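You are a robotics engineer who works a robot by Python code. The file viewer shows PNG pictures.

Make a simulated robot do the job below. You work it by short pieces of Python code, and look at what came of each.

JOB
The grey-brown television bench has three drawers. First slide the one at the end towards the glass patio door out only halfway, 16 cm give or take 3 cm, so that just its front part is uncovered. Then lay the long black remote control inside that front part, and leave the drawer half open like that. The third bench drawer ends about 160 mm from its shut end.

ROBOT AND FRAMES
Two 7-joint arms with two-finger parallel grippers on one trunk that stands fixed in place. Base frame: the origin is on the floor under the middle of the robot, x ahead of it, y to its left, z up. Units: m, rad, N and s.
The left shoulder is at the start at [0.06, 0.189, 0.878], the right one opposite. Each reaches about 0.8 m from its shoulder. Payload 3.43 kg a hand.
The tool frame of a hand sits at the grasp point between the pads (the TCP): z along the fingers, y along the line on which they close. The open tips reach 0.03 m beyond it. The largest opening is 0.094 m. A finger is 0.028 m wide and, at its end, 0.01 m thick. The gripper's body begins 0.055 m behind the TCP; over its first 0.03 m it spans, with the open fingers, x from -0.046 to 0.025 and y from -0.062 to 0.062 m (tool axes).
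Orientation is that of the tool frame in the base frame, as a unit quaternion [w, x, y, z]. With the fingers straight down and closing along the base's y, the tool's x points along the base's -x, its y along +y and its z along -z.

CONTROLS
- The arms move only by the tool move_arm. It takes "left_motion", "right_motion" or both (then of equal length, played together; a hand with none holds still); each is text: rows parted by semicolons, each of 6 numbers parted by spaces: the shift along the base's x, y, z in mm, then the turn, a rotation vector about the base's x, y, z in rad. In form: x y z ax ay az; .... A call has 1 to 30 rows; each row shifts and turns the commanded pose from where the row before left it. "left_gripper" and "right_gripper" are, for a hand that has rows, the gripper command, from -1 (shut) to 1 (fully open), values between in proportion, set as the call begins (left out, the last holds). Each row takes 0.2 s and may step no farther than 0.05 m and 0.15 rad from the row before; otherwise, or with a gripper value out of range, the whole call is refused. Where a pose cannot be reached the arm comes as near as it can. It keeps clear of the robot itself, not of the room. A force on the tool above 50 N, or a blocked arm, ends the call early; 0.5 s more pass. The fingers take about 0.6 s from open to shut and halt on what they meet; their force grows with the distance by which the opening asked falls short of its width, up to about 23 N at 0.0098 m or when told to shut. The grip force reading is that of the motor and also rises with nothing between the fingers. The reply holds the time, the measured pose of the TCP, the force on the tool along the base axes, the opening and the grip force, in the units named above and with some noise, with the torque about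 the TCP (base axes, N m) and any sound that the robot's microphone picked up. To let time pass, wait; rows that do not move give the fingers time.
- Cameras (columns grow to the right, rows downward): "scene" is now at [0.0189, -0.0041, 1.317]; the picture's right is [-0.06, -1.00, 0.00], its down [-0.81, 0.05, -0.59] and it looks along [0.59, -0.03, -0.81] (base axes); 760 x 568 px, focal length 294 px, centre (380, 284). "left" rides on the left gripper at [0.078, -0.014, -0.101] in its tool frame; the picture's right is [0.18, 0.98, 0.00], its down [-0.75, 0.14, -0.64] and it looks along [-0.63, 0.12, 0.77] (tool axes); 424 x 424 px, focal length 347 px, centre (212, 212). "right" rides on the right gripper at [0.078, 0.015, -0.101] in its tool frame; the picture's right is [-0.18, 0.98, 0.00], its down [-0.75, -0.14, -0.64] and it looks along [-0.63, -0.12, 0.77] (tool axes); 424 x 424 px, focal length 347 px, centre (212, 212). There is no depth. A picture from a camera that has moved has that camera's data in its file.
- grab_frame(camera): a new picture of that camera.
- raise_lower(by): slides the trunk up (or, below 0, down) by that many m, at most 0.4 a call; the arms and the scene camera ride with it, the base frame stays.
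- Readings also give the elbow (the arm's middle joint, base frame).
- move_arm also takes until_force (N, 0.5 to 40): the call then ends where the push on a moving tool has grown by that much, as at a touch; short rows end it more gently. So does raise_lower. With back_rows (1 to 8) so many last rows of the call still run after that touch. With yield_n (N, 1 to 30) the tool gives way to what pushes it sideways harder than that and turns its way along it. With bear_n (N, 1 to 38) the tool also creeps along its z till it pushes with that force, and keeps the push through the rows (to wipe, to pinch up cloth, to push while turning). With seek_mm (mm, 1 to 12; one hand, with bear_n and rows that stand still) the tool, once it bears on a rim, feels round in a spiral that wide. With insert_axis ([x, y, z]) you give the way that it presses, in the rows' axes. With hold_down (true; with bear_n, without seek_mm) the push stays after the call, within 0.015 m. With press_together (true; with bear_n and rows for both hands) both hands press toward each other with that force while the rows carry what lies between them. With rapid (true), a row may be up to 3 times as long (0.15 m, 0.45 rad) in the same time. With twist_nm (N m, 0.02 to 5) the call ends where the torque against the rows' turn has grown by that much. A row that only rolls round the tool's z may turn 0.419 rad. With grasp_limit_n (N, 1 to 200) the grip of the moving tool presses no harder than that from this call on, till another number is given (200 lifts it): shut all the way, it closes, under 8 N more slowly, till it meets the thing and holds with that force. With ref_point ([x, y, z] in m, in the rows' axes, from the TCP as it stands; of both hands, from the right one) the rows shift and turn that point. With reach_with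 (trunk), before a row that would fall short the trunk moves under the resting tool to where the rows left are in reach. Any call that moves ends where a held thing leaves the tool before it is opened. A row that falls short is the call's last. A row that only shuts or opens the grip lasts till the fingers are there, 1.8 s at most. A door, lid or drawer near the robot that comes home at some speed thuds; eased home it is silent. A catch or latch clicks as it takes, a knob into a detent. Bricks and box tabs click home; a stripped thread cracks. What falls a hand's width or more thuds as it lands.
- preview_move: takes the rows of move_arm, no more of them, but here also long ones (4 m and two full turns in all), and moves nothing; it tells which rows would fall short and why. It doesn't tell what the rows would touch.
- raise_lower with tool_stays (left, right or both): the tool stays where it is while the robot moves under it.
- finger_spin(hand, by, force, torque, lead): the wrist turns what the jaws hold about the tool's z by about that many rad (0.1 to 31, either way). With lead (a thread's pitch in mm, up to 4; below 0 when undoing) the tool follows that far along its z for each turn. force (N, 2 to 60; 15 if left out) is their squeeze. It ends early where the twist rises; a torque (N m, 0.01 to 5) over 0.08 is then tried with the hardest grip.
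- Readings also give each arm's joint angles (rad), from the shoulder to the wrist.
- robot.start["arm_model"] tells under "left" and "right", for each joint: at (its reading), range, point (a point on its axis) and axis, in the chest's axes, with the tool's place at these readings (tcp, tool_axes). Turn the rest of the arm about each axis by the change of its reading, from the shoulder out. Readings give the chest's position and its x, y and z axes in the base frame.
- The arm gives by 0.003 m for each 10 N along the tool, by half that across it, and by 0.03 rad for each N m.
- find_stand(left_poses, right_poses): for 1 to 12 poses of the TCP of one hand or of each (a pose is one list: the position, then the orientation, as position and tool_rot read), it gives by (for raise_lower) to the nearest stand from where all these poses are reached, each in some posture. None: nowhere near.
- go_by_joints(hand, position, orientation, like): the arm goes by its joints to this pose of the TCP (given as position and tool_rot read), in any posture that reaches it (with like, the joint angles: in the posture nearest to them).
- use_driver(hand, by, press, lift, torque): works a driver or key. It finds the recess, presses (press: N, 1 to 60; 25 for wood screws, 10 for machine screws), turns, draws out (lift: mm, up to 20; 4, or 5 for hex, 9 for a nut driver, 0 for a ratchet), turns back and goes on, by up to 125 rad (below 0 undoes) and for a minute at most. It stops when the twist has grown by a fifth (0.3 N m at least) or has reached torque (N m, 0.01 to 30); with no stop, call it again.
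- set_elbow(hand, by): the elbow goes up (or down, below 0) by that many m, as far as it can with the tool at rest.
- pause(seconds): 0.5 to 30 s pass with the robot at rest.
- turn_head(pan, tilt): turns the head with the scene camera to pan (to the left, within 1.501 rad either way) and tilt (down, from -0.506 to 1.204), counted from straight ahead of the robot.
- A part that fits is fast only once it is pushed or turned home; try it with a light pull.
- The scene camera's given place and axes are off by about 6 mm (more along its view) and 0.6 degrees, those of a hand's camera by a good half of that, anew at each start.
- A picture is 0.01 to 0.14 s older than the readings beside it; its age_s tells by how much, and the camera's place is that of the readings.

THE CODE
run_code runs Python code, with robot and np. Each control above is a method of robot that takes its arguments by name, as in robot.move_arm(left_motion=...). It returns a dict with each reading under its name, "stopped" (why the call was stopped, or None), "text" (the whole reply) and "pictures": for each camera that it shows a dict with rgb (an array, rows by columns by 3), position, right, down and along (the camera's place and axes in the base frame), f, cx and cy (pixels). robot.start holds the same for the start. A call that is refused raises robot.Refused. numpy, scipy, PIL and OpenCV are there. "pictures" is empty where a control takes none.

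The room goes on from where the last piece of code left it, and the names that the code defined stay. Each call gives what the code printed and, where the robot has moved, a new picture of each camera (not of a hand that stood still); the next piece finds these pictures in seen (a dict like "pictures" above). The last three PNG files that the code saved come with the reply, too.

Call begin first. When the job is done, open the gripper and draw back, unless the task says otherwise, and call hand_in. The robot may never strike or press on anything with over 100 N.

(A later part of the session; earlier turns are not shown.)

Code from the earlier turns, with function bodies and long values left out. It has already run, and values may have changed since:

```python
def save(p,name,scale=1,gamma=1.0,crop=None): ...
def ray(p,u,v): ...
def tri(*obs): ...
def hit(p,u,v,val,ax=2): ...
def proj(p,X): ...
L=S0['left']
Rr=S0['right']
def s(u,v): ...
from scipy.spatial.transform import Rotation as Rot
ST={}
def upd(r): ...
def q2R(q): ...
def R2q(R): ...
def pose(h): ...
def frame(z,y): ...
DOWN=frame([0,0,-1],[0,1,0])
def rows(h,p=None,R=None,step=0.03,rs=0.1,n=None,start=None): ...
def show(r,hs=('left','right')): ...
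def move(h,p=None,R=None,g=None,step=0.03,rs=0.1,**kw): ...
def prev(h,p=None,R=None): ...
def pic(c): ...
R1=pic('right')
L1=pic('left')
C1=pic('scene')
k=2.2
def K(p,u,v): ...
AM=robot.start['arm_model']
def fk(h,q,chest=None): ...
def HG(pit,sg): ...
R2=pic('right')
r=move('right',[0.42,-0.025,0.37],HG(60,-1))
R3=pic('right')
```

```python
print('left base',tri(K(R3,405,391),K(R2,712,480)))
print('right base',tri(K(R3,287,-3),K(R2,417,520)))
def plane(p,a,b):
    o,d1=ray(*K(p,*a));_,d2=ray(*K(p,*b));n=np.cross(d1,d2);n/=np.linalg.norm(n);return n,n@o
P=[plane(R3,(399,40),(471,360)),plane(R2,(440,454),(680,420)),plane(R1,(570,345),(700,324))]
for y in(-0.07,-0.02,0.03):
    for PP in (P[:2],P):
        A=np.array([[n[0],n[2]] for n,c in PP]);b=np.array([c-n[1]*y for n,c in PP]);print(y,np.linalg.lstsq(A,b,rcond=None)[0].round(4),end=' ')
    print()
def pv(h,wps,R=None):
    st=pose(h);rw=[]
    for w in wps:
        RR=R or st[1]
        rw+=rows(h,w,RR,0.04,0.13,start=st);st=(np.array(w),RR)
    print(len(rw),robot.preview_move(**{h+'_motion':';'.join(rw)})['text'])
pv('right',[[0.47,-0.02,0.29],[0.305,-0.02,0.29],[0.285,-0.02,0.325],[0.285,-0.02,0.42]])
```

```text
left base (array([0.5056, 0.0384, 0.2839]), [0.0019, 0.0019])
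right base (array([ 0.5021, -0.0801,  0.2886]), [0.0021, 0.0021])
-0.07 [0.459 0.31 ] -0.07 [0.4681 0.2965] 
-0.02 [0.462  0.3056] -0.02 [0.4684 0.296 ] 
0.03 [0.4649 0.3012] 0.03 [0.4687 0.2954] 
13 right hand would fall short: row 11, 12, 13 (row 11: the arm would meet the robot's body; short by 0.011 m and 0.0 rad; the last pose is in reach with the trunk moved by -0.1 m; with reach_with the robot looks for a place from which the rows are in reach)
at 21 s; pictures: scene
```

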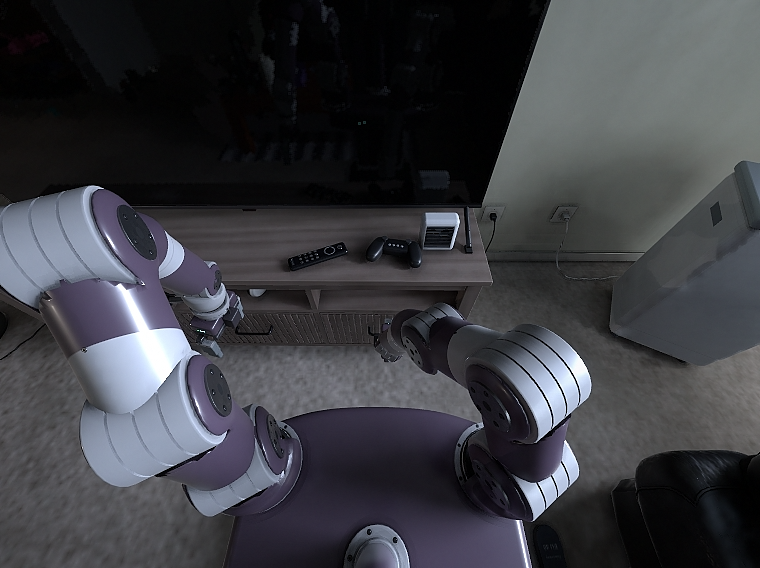

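```python
r=move('right',[0.40,-0.022,0.28],HG(60,-1))
R4=pic('right')
save(R4,'r.png',2.2,0.7)
```

```text
t 22.1 stopped: None chest z 0.7559
right [0.3996, -0.0209, 0.2799] [-0.184, 0.684, -0.683, 0.18] F [1.1, -0.1, -0.1] T [0.04, -0.05, -0.02] w 0.0941 0.0 
   q [-0.609, 0.878, 1.532, 0.536, -2.271, 0.374, 1.281] elbow [0.2278, -0.0734, 0.7178]
at 22 s; pictures: scene, right, r.png
```

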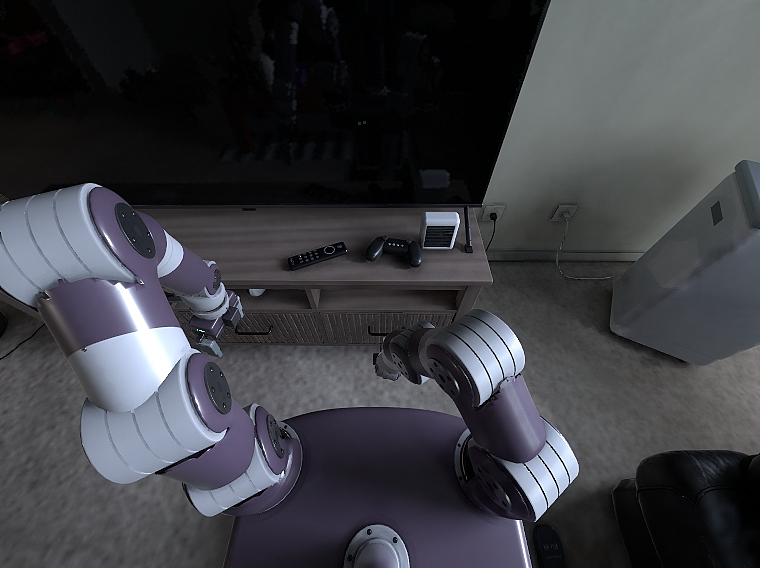

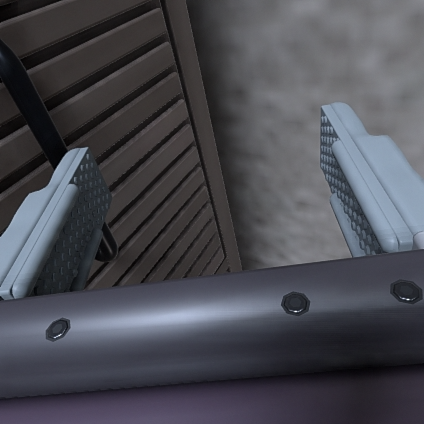

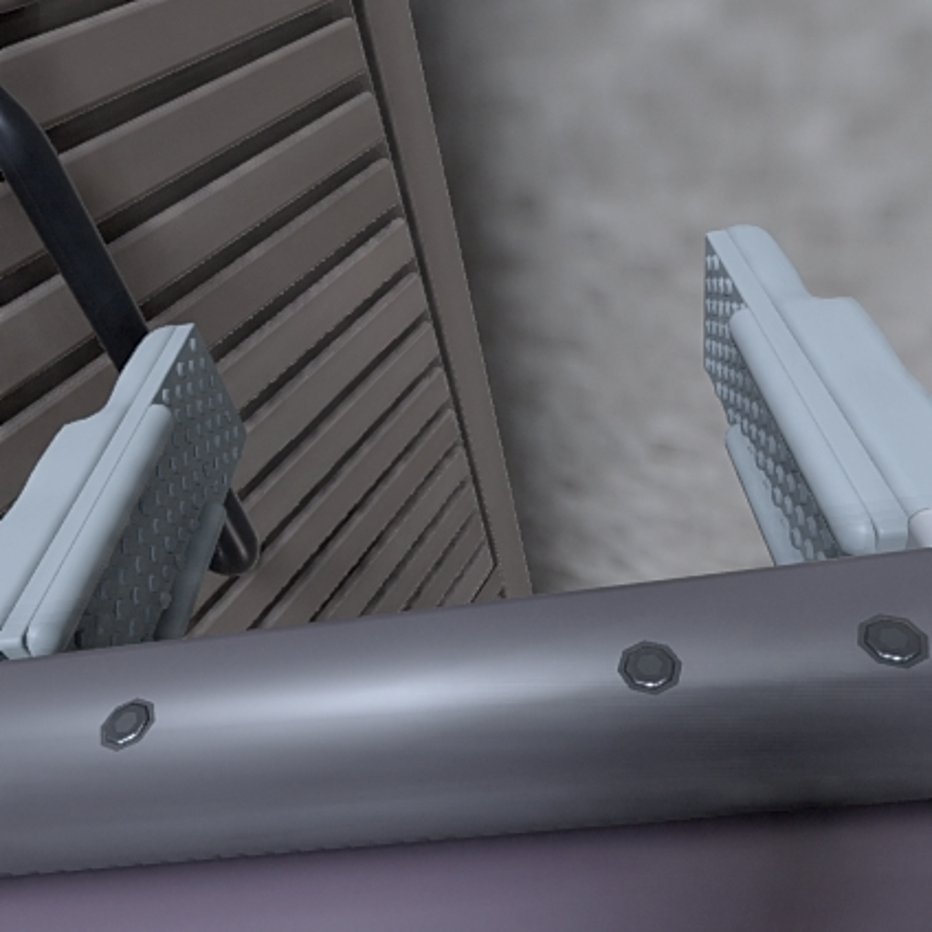

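```python
P4=plane(R4,(42,185),(238,530))
for y in(-0.06,-0.02,0.03):
    for PP in ([P[0],P4],[P[1],P4],P+[P4]):
        A=np.array([[n[0],n[2]] for n,c in PP]);b=np.array([c-n[1]*y for n,c in PP]);print(y,np.linalg.lstsq(A,b,rcond=None)[0].round(4),end=' ')
    print()
for z in (0.28,0.285,0.29): print(hit(*K(R3,405,391),z),hit(*K(R2,712,480),z),hit(*K(R2,417,520),z))
# bench front edge direction
C4=pic('scene')
print(hit(C1,270,304.5,0.555),hit(C1,480,305.5,0.555))
print(hit(*K(L,0,130),0.555),hit(*K(L,930,292),0.555),hit(*K(Rr,120,222),0.555),hit(*K(Rr,930,62),0.555))
```

```text
-0.06 [0.4798 0.2818] -0.06 [0.4729 0.2855] -0.06 [0.4735 0.2861] 
-0.02 [0.4803 0.2807] -0.02 [0.474  0.2841] -0.02 [0.4741 0.2851] 
0.03 [0.4809 0.2794] 0.03 [0.4754 0.2824] 0.03 [0.4748 0.2838] 
[0.5115 0.0419 0.28  ] [0.5061 0.0396 0.28  ] [ 0.5056 -0.0809  0.28  ]
[0.5069 0.0376 0.285 ] [0.5027 0.0385 0.285 ] [ 0.5022 -0.0798  0.285 ]
[0.5023 0.0334 0.29  ] [0.4993 0.0374 0.29  ] [ 0.4988 -0.0786  0.29  ]
[0.4988 0.3363 0.555 ] [ 0.495  -0.3053  0.555 ]
[0.4935 0.0643 0.555 ] [0.4894 0.471  0.555 ] [ 0.4981 -0.3112  0.555 ] [0.4968 0.0566 0.555 ]
at 22 s; pictures: none, as the robot has not moved
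```

```python
BAR=np.array([0.4765,-0.021,0.283]);RG=HG(60,-1);tz=RG.apply([0,0,1]);ty=RG.apply([0,1,0])
r=move('right',[0.40,-0.021,0.335],RG,g=-0.47)
r=move('right',BAR-0.05*tz,RG,step=0.015,until_force=6)
R5=pic('right')
save(R5,'r.png',2.2,0.7)
print([proj(R5,BAR+[0,d,0])*k for d in(-0.03,0,0.05)])
```

```text
t 23.0 stopped: None chest z 0.7612
right [0.4002, -0.022, 0.3348] [-0.179, 0.684, -0.683, 0.183] F [0.2, -0.2, 0.1] T [-0.03, -0.04, 0.02] w 0.0248 0.1 
   q [-0.613, 0.639, 1.499, 0.827, -2.278, 0.391, 1.292] elbow [0.2305, -0.0695, 0.7716]
t 25.5 stopped: None chest z 0.7612
right [0.4521, -0.0218, 0.3282] [-0.185, 0.683, -0.682, 0.184] F [0.0, -0.7, -0.1] T [0.0, 0.0, -0.01] w 0.0248 0.0 
   q [-0.525, 0.799, 1.328, 0.754, -2.244, 0.326, 1.164] elbow [0.2596, -0.0735, 0.7603]
[array([445.94, 155.54]), array([473.44, 293.92]), array([507.54, 465.96])]
at 25 s; pictures: scene, right, r.png
```

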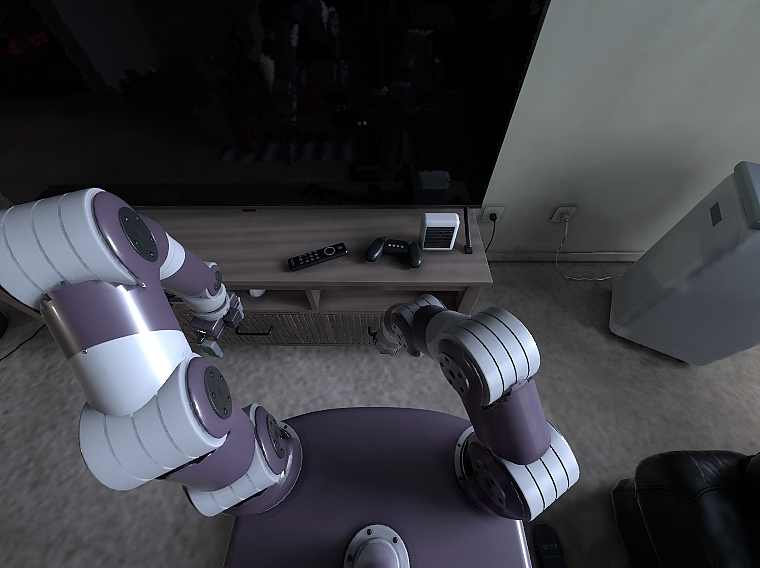

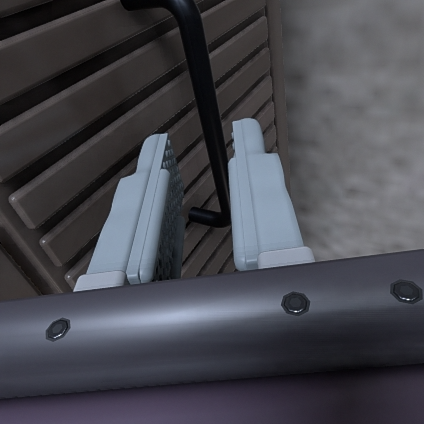

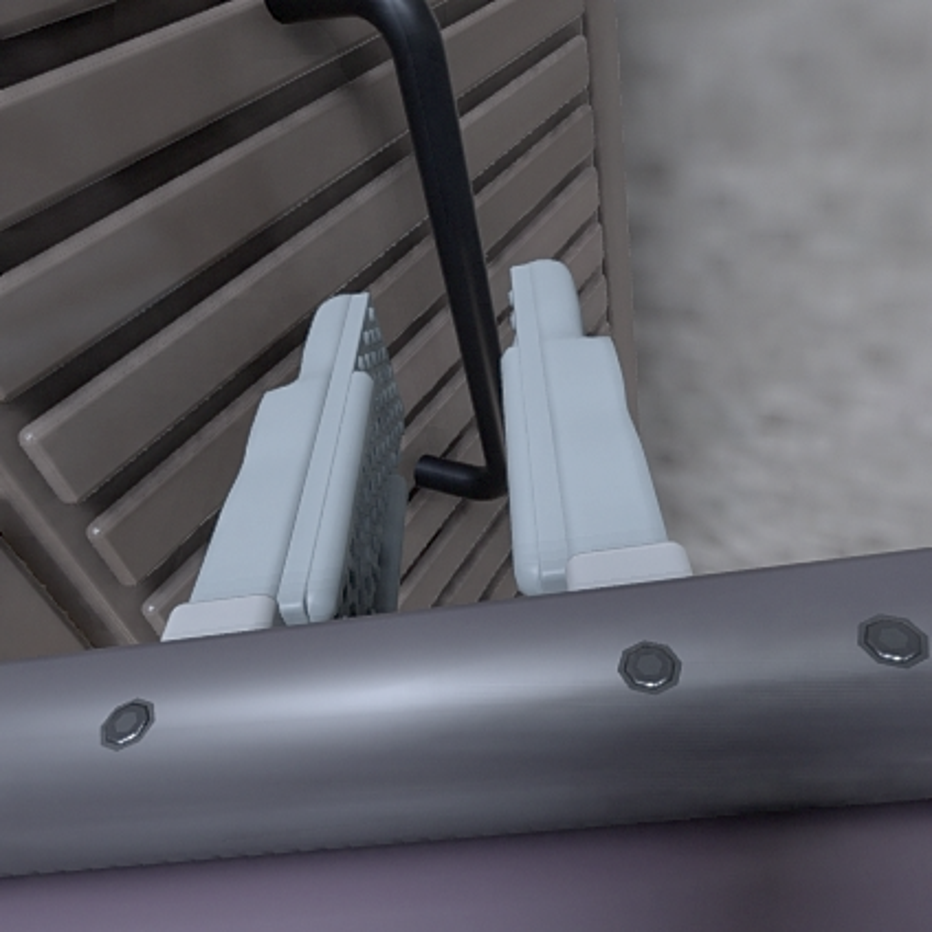

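```python
p0,R0=pose('right')
print([proj(R5,p0+R0.apply([0.014,sy*0.0124,0.03]))*k for sy in(-1,1)])
r=move('right',BAR-0.012*tz+0.001*ty,RG,step=0.006,until_force=4)
R6=pic('right')
save(R6,'r.png',2.2,0.7)
```

```text
[array([386.32, 289.3 ]), array([517.22, 266.42])]
t 27.5 stopped: None chest z 0.7612
right [0.4688, -0.0201, 0.2919] [-0.185, 0.683, -0.682, 0.184] F [0.1, 0.1, 0.2] T [0.03, 0.01, 0.0] w 0.0248 0.0 
   q [-0.503, 1.019, 1.204, 0.637, -2.225, 0.309, 1.122] elbow [0.2703, -0.0755, 0.7183]
at 27 s; pictures: scene, right, r.png
```

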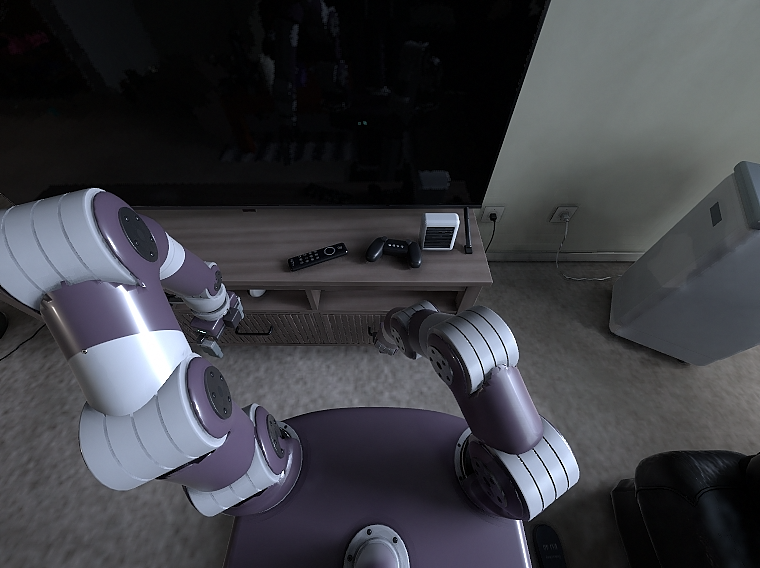

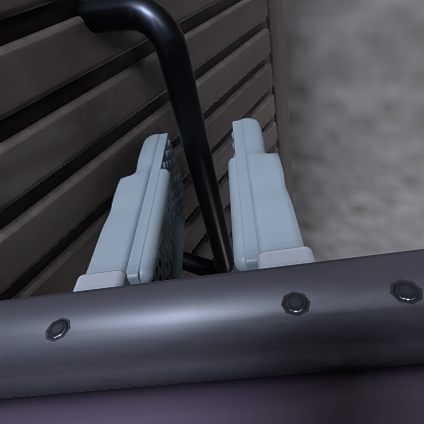

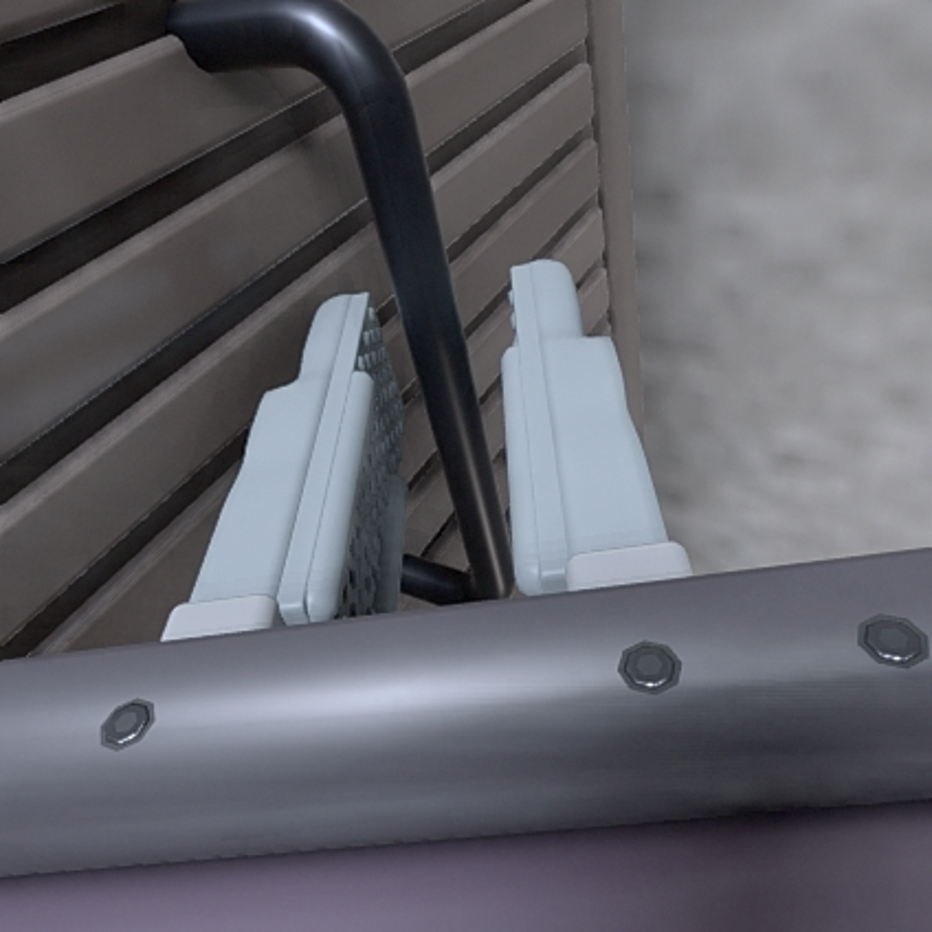

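```python
r=upd(robot.move_arm(right_motion='0 0 0 0 0 0;0 0 0 0 0 0;0 0 0 0 0 0',right_gripper=-1,grasp_limit_n=200));show(r,('right',))
G0=pose('right')[0].copy();R7=pic('right');C7=pic('scene')
r=upd(robot.move_arm(right_motion=';'.join(['-5 0 0 0 0 0']*6),until_force=25));show(r,('right',))
print(pose('right')[0]-G0)
save(R7,'r.png',1.5,0.7)
```

```text
t 28.6 stopped: None chest z 0.7612
right [0.4699, -0.0208, 0.2933] [-0.184, 0.685, -0.68, 0.186] F [3.0, -0.8, 2.6] T [-0.2, -0.05, 0.19] w 0.01 22.7 
   q [-0.501, 1.014, 1.206, 0.641, -2.229, 0.312, 1.117] elbow [0.2773, -0.0722, 0.7225]
t 30.2 stopped: None chest z 0.7617
right [0.4403, -0.0208, 0.2933] [-0.185, 0.685, -0.68, 0.186] F [2.6, -2.6, 1.0] T [-0.09, -0.02, 0.22] w 0.01 23.2 
   q [-0.546, 0.949, 1.306, 0.667, -2.306, 0.363, 1.244] elbow [0.2602, -0.0683, 0.7275]
[-0.0296  0.      0.    ]
at 30 s; pictures: scene, right, r.png
```

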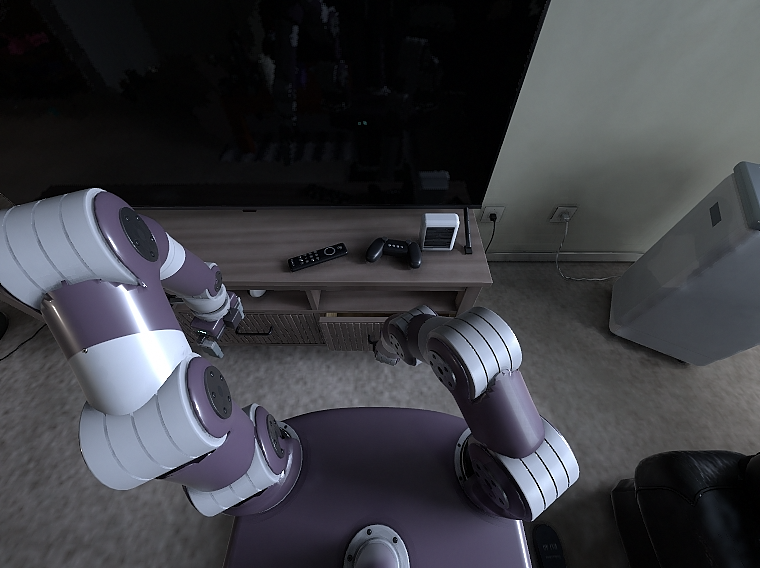

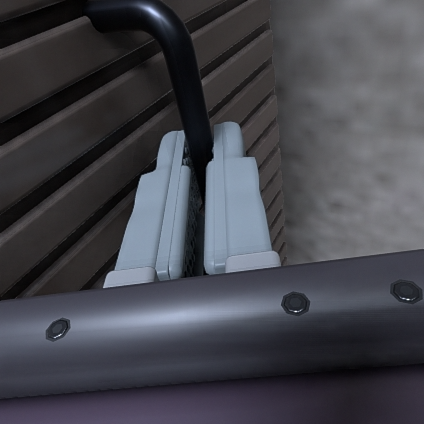

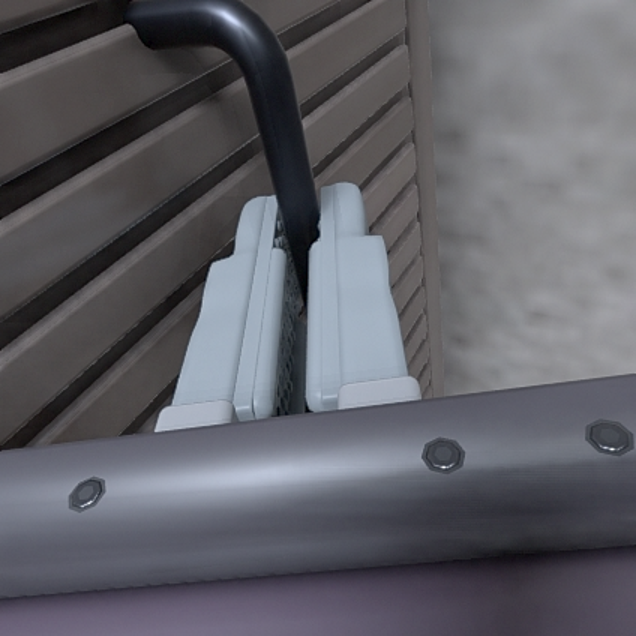

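```python
rw=';'.join(['-5 0 0 0 0 0']*26+['-3 0 0 0 0 0'])
print(robot.preview_move(right_motion=rw)['text'])
r=upd(robot.move_arm(right_motion=rw,until_force=20));show(r,('right',))
r=upd(robot.pause(seconds=0.6));show(r,('right',))
print(pose('right')[0]-G0)
C8=pic('scene');save(C8,'s.png',4,0.7,(270,220,520,420))
```

```text
every row is in reach
t 36.1 stopped: None chest z 0.7622
right [0.3075, -0.0194, 0.2925] [-0.184, 0.685, -0.68, 0.187] F [4.2, -3.5, 2.1] T [-0.09, -0.05, 0.21] w 0.01 22.8 
   q [-0.866, 0.782, 1.524, 0.911, -2.365, 0.585, 1.669] elbow [0.1934, -0.0353, 0.7439]
t 36.7 stopped: None chest z 0.7622
right [0.3075, -0.0194, 0.2925] [-0.184, 0.685, -0.68, 0.187] F [4.7, -1.8, 3.2] T [-0.09, -0.07, 0.23] w 0.01 22.9 
   q [-0.866, 0.782, 1.524, 0.911, -2.365, 0.583, 1.669] elbow [0.1934, -0.0353, 0.7439]
[-0.1624  0.0014 -0.0008]
at 37 s; pictures: scene, right, s.png
```

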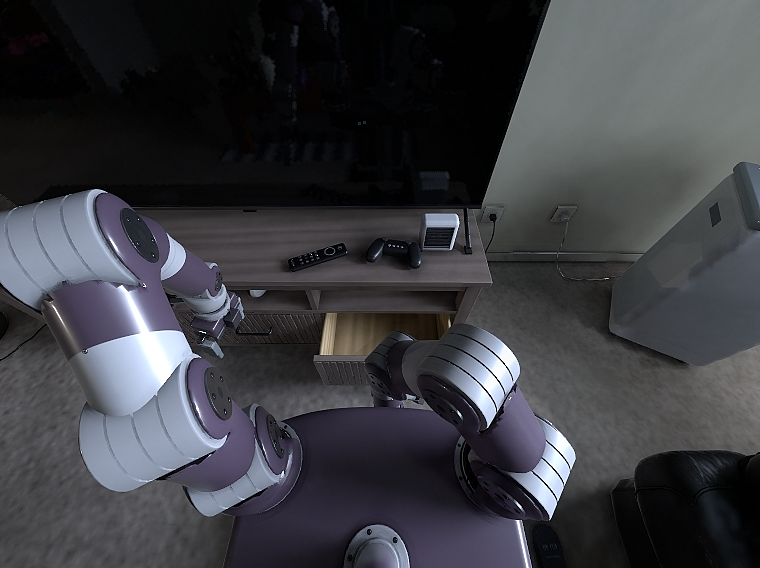

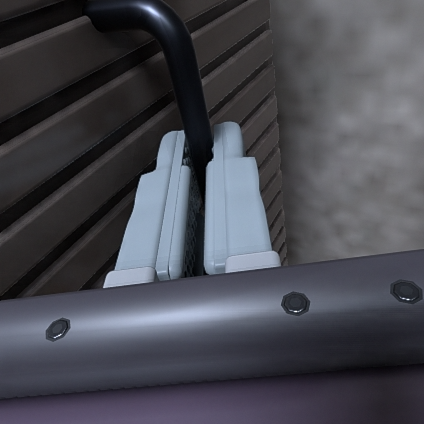

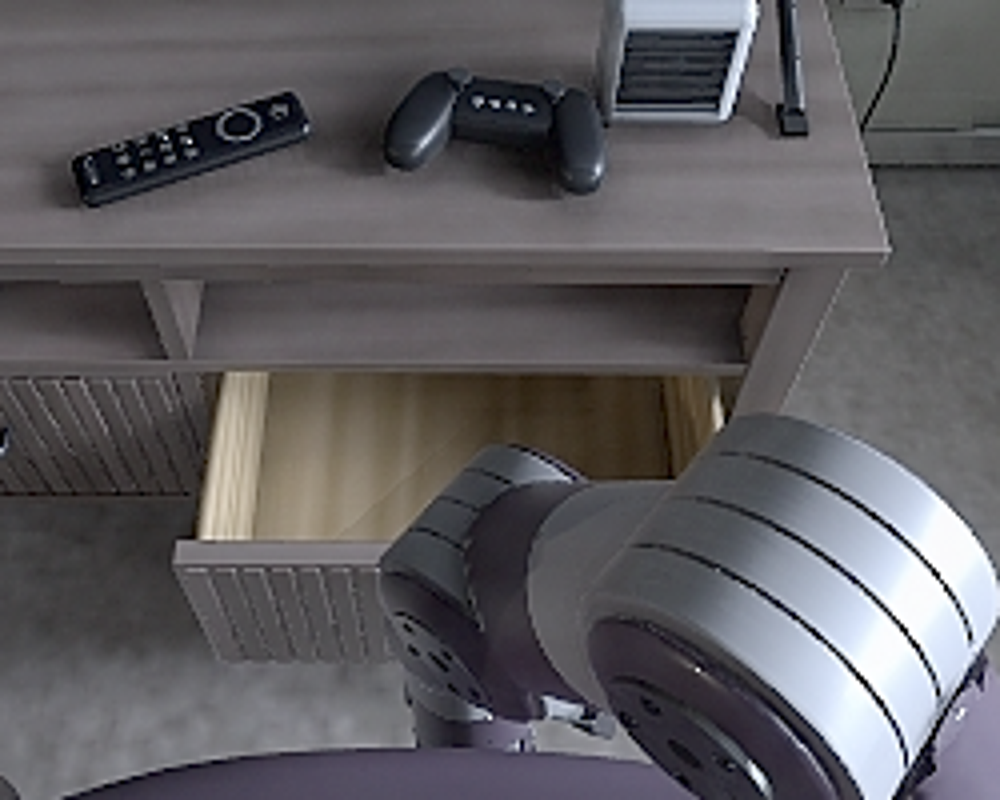

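```python
r=upd(robot.move_arm(right_motion='0 0 0 0 0 0;0 0 0 0 0 0',right_gripper=-0.5));show(r,('right',))
p0,R0=pose('right')
prev('right',p0-0.036*tz)
r=move('right',p0-0.036*tz,step=0.006,until_force=4)
st=pose('right')
rw=rows('right',[0.285,-0.10,0.38],HG(75,-1),start=st)+rows('right',[0.30,-0.20,0.50],HG(90,-1),start=(np.array([0.285,-0.10,0.38]),HG(75,-1)))
print(robot.preview_move(right_motion=';'.join(rw))['text'])
```

```text
t 38.0 stopped: None chest z 0.7622
right [0.3078, -0.019, 0.2929] [-0.183, 0.686, -0.679, 0.187] F [1.1, 0.5, 0.2] T [-0.06, -0.01, 0.02] w 0.0239 0.0 
   q [-0.864, 0.78, 1.52, 0.915, -2.361, 0.581, 1.663] elbow [0.1955, -0.0324, 0.7427]
every row is in reach
t 40.3 stopped: None chest z 0.7663
right [0.2881, -0.021, 0.3239] [0.185, -0.682, 0.683, -0.184] F [-0.1, 0.3, -0.6] T [-0.03, -0.04, -0.02] w 0.0239 0.0 
   q [-0.935, 0.801, 1.25, 1.33, -2.456, 0.695, 1.876] elbow [0.2015, 0.0037, 0.773]
every row is in reach
at 40 s; pictures: scene, right
```

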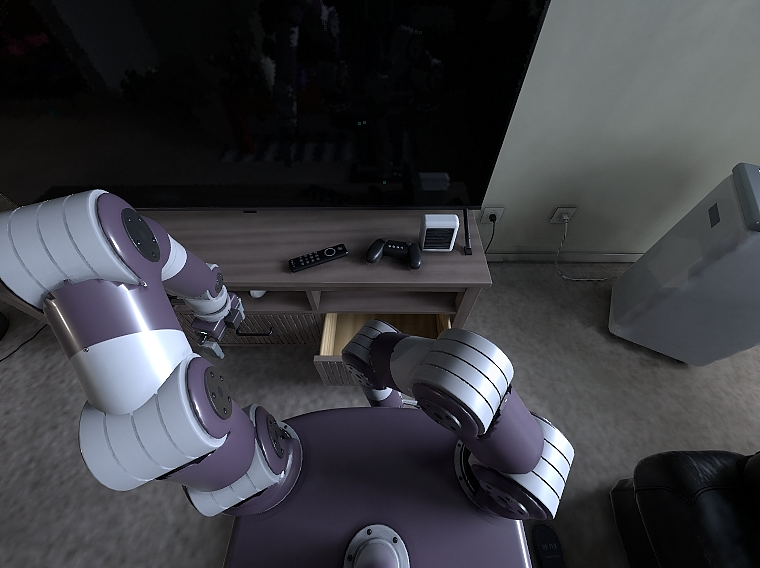

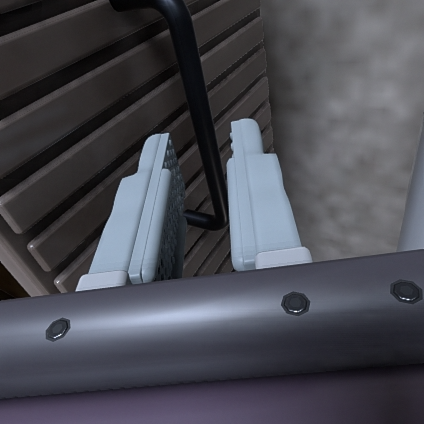

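```python
r=move('right',[0.285,-0.10,0.38],HG(75,-1),step=0.02,until_force=8)
if not r['stopped']:
    r=move('right',[0.31,-0.15,0.50],HG(90,-1))
    RV=Rot.from_rotvec([0,0.3,0])*DOWN
    prev('right',[0.36,-0.06,0.50],RV)
    r=move('right',[0.36,-0.06,0.50],RV,g=1)
    R9=pic('right');save(R9,'r.png',2.2,0.7)
```

```text
t 44.7 stopped: None chest z 0.7623
right [0.2846, -0.0989, 0.3789] [0.093, -0.701, 0.701, -0.092] F [-0.2, 0.3, 0.5] T [0.03, -0.01, -0.01] w 0.0239 0.0 
   q [-0.48, 0.405, 1.325, 1.618, -2.866, 0.454, 1.787] elbow [0.2495, -0.09, 0.8496]
t 46.3 stopped: None chest z 0.7693
right [0.3111, -0.1498, 0.5016] [0.002, 0.708, -0.706, 0.0] F [0.7, 0.1, 0.5] T [-0.01, -0.02, -0.02] w 0.0239 0.2 
   q [-0.152, 0.461, 0.483, 2.199, -2.628, 0.002, 1.21] elbow [0.2777, -0.1551, 0.9745]
every row is in reach
t 51.6 stopped: None chest z 0.7721
right [0.3593, -0.0598, 0.499] [-0.15, 0.003, 0.989, -0.002] F [-0.1, 0.4, 0.6] T [0.0, -0.02, 0.02] w 0.094 0.0 
   q [-0.344, 0.771, 0.241, 1.805, 0.169, 0.616, 0.197] elbow [0.3084, -0.1008, 0.9387]
at 52 s; pictures: scene, right, r.png
```

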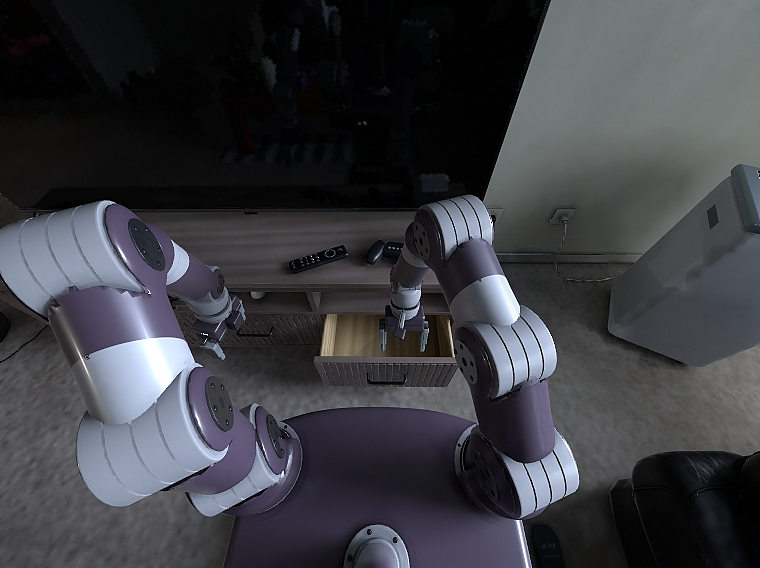

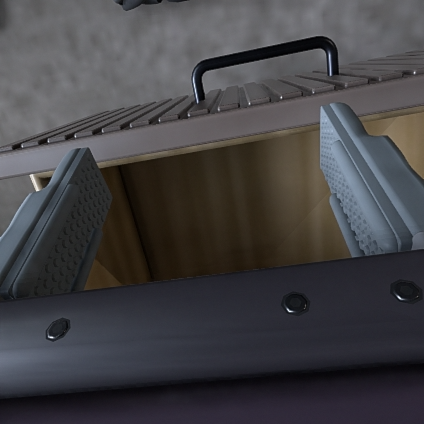

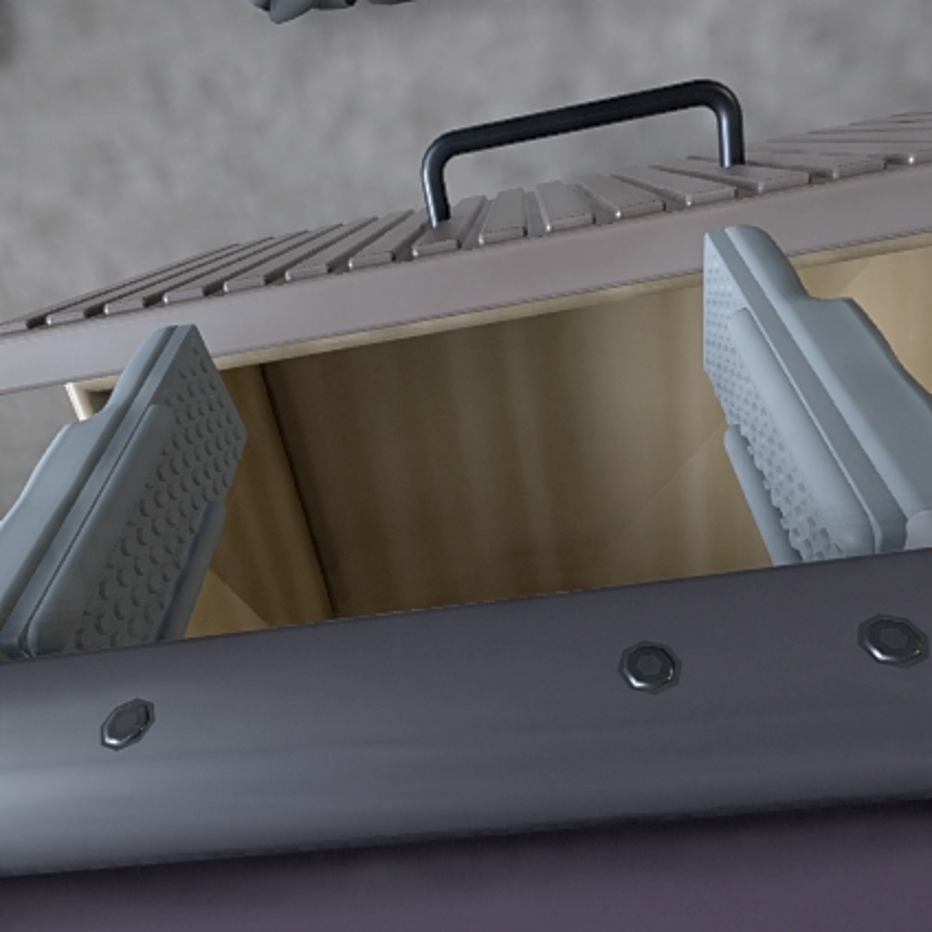

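```python
C9=pic('scene')
print('handle bases',hit(*K(R9,441,222),0.283),hit(*K(R9,733,163),0.283))
RV2=Rot.from_rotvec([0,0,1.57])*Rot.from_rotvec([0,0.15,0])*DOWN
prev('right',[0.41,-0.10,0.60],RV2)
r=move('right',[0.36,-0.09,0.61],DOWN)
r=move('right',[0.42,-0.10,0.61],RV2)
R10=pic('right');save(R10,'r.png',2.2,0.7)
C10=pic('scene');save(C10,'s.png',4,0.7,(270,220,520,420))
```

```text
handle bases [ 0.3412 -0.08    0.283 ] [0.3396 0.0402 0.283 ]
every row is in reach
t 52.9 stopped: None chest z 0.7624
right [0.3608, -0.09, 0.6102] [0.003, 0.0, 1.0, 0.003] F [-0.5, -0.3, -0.2] T [-0.02, 0.0, -0.01] w 0.094 0.1 
   q [-0.311, 0.293, 0.225, 2.126, 0.007, 0.49, 0.305] elbow [0.206, -0.1429, 1.0342]
t 56.5 stopped: None chest z 0.7625
right [0.4203, -0.1002, 0.6082] [-0.055, -0.705, 0.705, -0.055] F [-0.6, -0.7, -0.1] T [0.05, 0.02, 0.0] w 0.094 0.1 
   q [-0.323, 0.466, 0.169, 1.887, -0.234, 0.681, -1.061] elbow [0.2437, -0.1263, 1.0143]
at 56 s; pictures: scene, right, r.png, s.png
```

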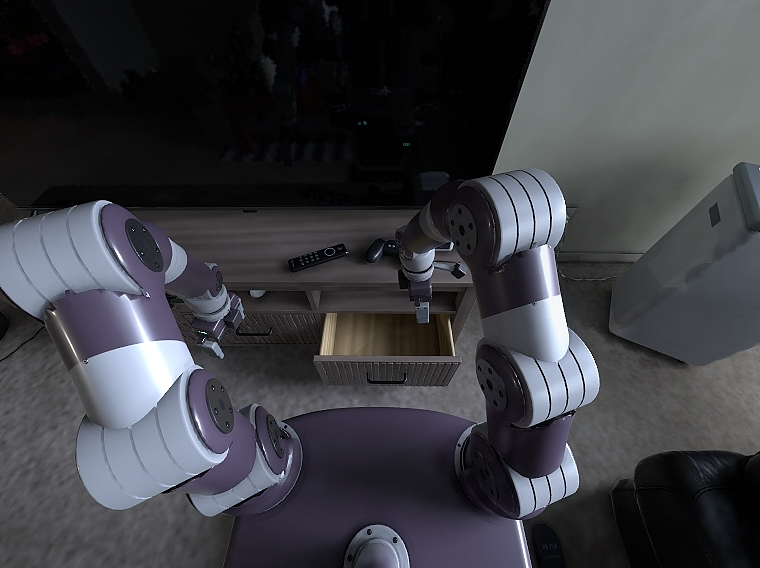

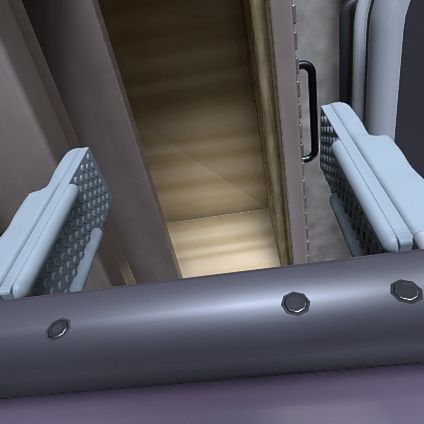

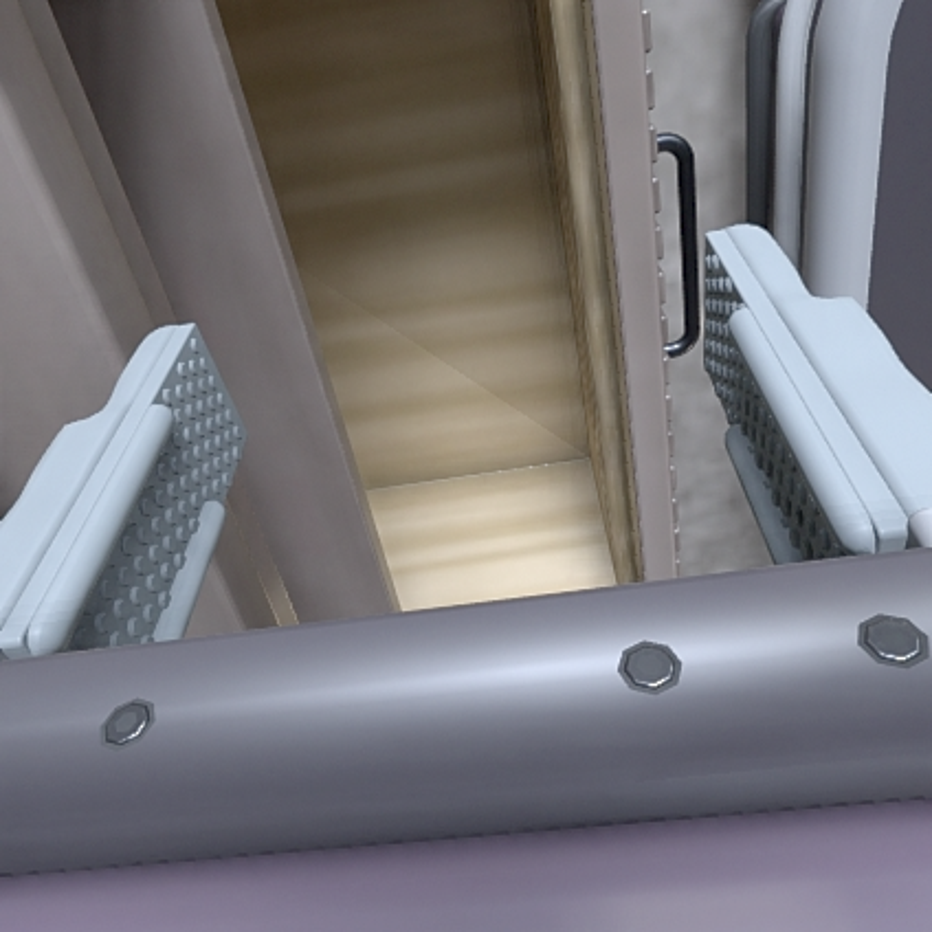

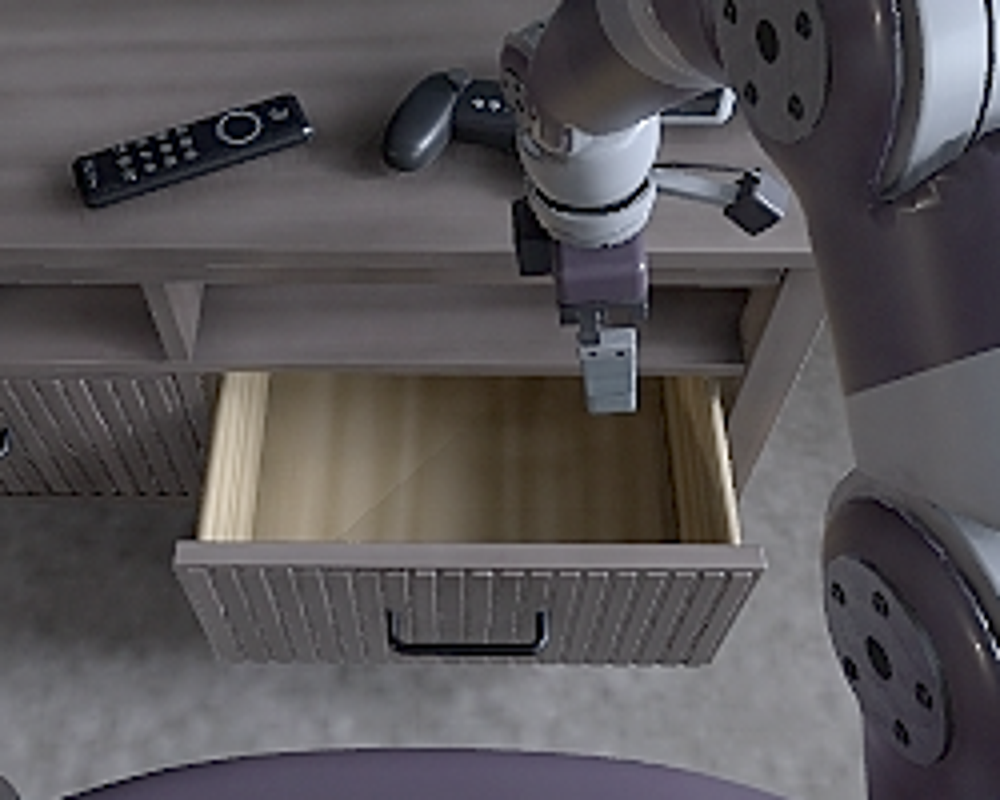

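```python
def S4(p,u,v): return (p,270+(u+.5)/4-.5,220+(v+.5)/4-.5)
def pl(a,b):
    o,d1=ray(*a);_,d2=ray(*b);n=np.cross(d1,d2);n/=np.linalg.norm(n);return n,n@o
def line(PP,ax,val):
    oth=[i for i in range(3) if i!=ax]
    A=np.array([n[oth] for n,c in PP]);b=np.array([c-n[ax]*val for n,c in PP]);x=np.zeros(3);x[ax]=val;x[oth]=np.linalg.lstsq(A,b,rcond=None)[0];return x.round(4)
print('left floor edge',line([pl(K(R10,370,490),K(R10,588,458)),pl(S4(C10,269,375),S4(C10,251,538))],0,0.5))
print('right floor edge',line([pl(K(R9,262,366),K(R9,335,618)),pl(S4(C10,664,380),S4(C10,677,540))],0,0.5))
print('front panel top inner',line([pl(K(R10,596,20),K(R10,644,575)),pl(K(R9,230,358),K(R9,680,277)),pl(S4(C10,200,541),S4(C10,740,546))],1,0.0))
print('inner wall top inner',line([pl(K(R10,551,20),K(R10,617,575)),pl(K(R9,230,370),K(R9,680,289))],1,0.0))
for z in(0.33,0.35,0.37): print(z,'shelf edge',hit(*K(R10,225,20),z),hit(*K(R10,398,600),z),'inner wall',hit(*K(R10,551,20),z),hit(*K(R10,617,575),z),'panel',hit(*K(R10,596,20),z),hit(*K(R10,644,575),z))
for z in(0.13,0.15,0.17): print(z,'floor corner',hit(*K(R10,588,458),z),hit(*K(R10,528,10),z))
print('top edge',hit(*K(R10,0,88),0.555),hit(*K(R10,130,360),0.555))
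print('handle',tri(K(R10,659,142),K(R9,441,222)),tri(K(R10,665,351),K(R9,733,163)))
for z in (0.555,0.575): print('remote',[hit(*S4(C10,u,v),z) for u,v in((72,163),(88,203),(296,95),(313,133))])
```

```text
left floor edge [0.5    0.1769 0.1643]
right floor edge [ 0.5    -0.2237  0.1538]
front panel top inner [0.3662 0.     0.3639]
inner wall top inner [0.38   0.     0.3127]
0.33 shelf edge [ 0.525  -0.1762  0.33  ] [0.5257 0.1656 0.33  ] inner wall [ 0.3823 -0.1498  0.33  ] [0.3797 0.1675 0.33  ] panel [ 0.3629 -0.1462  0.33  ] [0.3625 0.1703 0.33  ]
0.35 shelf edge [ 0.5189 -0.1754  0.35  ] [0.5197 0.149  0.35  ] inner wall [ 0.3836 -0.1503  0.35  ] [0.3811 0.1508 0.35  ] panel [ 0.3651 -0.1469  0.35  ] [0.3648 0.1535 0.35  ]
0.37 shelf edge [ 0.5129 -0.1745  0.37  ] [0.5136 0.1323 0.37  ] inner wall [ 0.3849 -0.1508  0.37  ] [0.3825 0.1341 0.37  ] panel [ 0.3674 -0.1476  0.37  ] [0.367  0.1366 0.37  ]
0.13 floor corner [0.3801 0.1972 0.13  ] [ 0.384  -0.1531  0.13  ]
0.15 floor corner [0.381  0.1851 0.15  ] [ 0.3848 -0.1533  0.15  ]
0.17 floor corner [0.3819 0.173  0.17  ] [ 0.3855 -0.1536  0.17  ]
top edge [ 0.5056 -0.1639  0.555 ] [ 0.5036 -0.1044  0.555 ]
handle (array([ 0.3364, -0.0818,  0.2968]), [0.005, 0.005]) (array([0.3369, 0.035 , 0.2937]), [0.0031, 0.0031])
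remote [array([0.5779, 0.2682, 0.555 ]), array([0.5406, 0.25  , 0.555 ]), array([0.646 , 0.1105, 0.555 ]), array([0.6072, 0.0951, 0.555 ])]
remote [array([0.5606, 0.2599, 0.575 ]), array([0.5245, 0.2423, 0.575 ]), array([0.6266, 0.1071, 0.575 ]), array([0.589 , 0.0922, 0.575 ])]
at 56 s; pictures: none, as the robot has not moved
```

```python
r=move('right',[0.33,-0.33,0.66],Rot.from_rotvec([0,0,1.0])*DOWN)
r=upd(robot.raise_lower(by=0.08));show(r)
robot.turn_head(pan=-1.2,tilt=1.2);p=pic('scene');save(p,'a.png',1.5,0.6)
robot.turn_head(pan=0.9,tilt=0.9);p=pic('scene');save(p,'b.png',1.5,0.6)
r=upd(robot.turn_head(pan=0.0,tilt=0.937))
```

```text
t 58.6 stopped: None chest z 0.758
right [0.331, -0.3317, 0.6608] [0.001, -0.481, 0.877, 0.003] F [-0.1, -0.1, -0.2] T [-0.02, -0.01, -0.02] w 0.094 0.1 
   q [0.487, 0.157, 0.168, 2.133, 0.007, 0.688, -1.496] elbow [0.1548, -0.2413, 1.0571]
t 60.1 stopped: None chest z 0.8394
left [0.3293, 0.36, 0.6797] [-0.066, 0.764, 0.637, 0.075] F [0.2, -0.5, 0.1] T [-0.01, -0.03, 0.04] w 0.094 0.0 
   q [0.464, 0.01, 0.663, 1.943, -0.394, 0.436, -1.864] elbow [0.1737, 0.2472, 1.0971]
right [0.3314, -0.3306, 0.741] [-0.002, -0.481, 0.877, 0.001] F [0.4, 0.5, 0.5] T [-0.01, 0.04, -0.02] w 0.094 0.0 
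   q [0.483, 0.159, 0.162, 2.135, 0.0, 0.688, -1.485] elbow [0.1571, -0.2376, 1.1336]
at 66 s; pictures: scene, right, left, a.png, b.png
```

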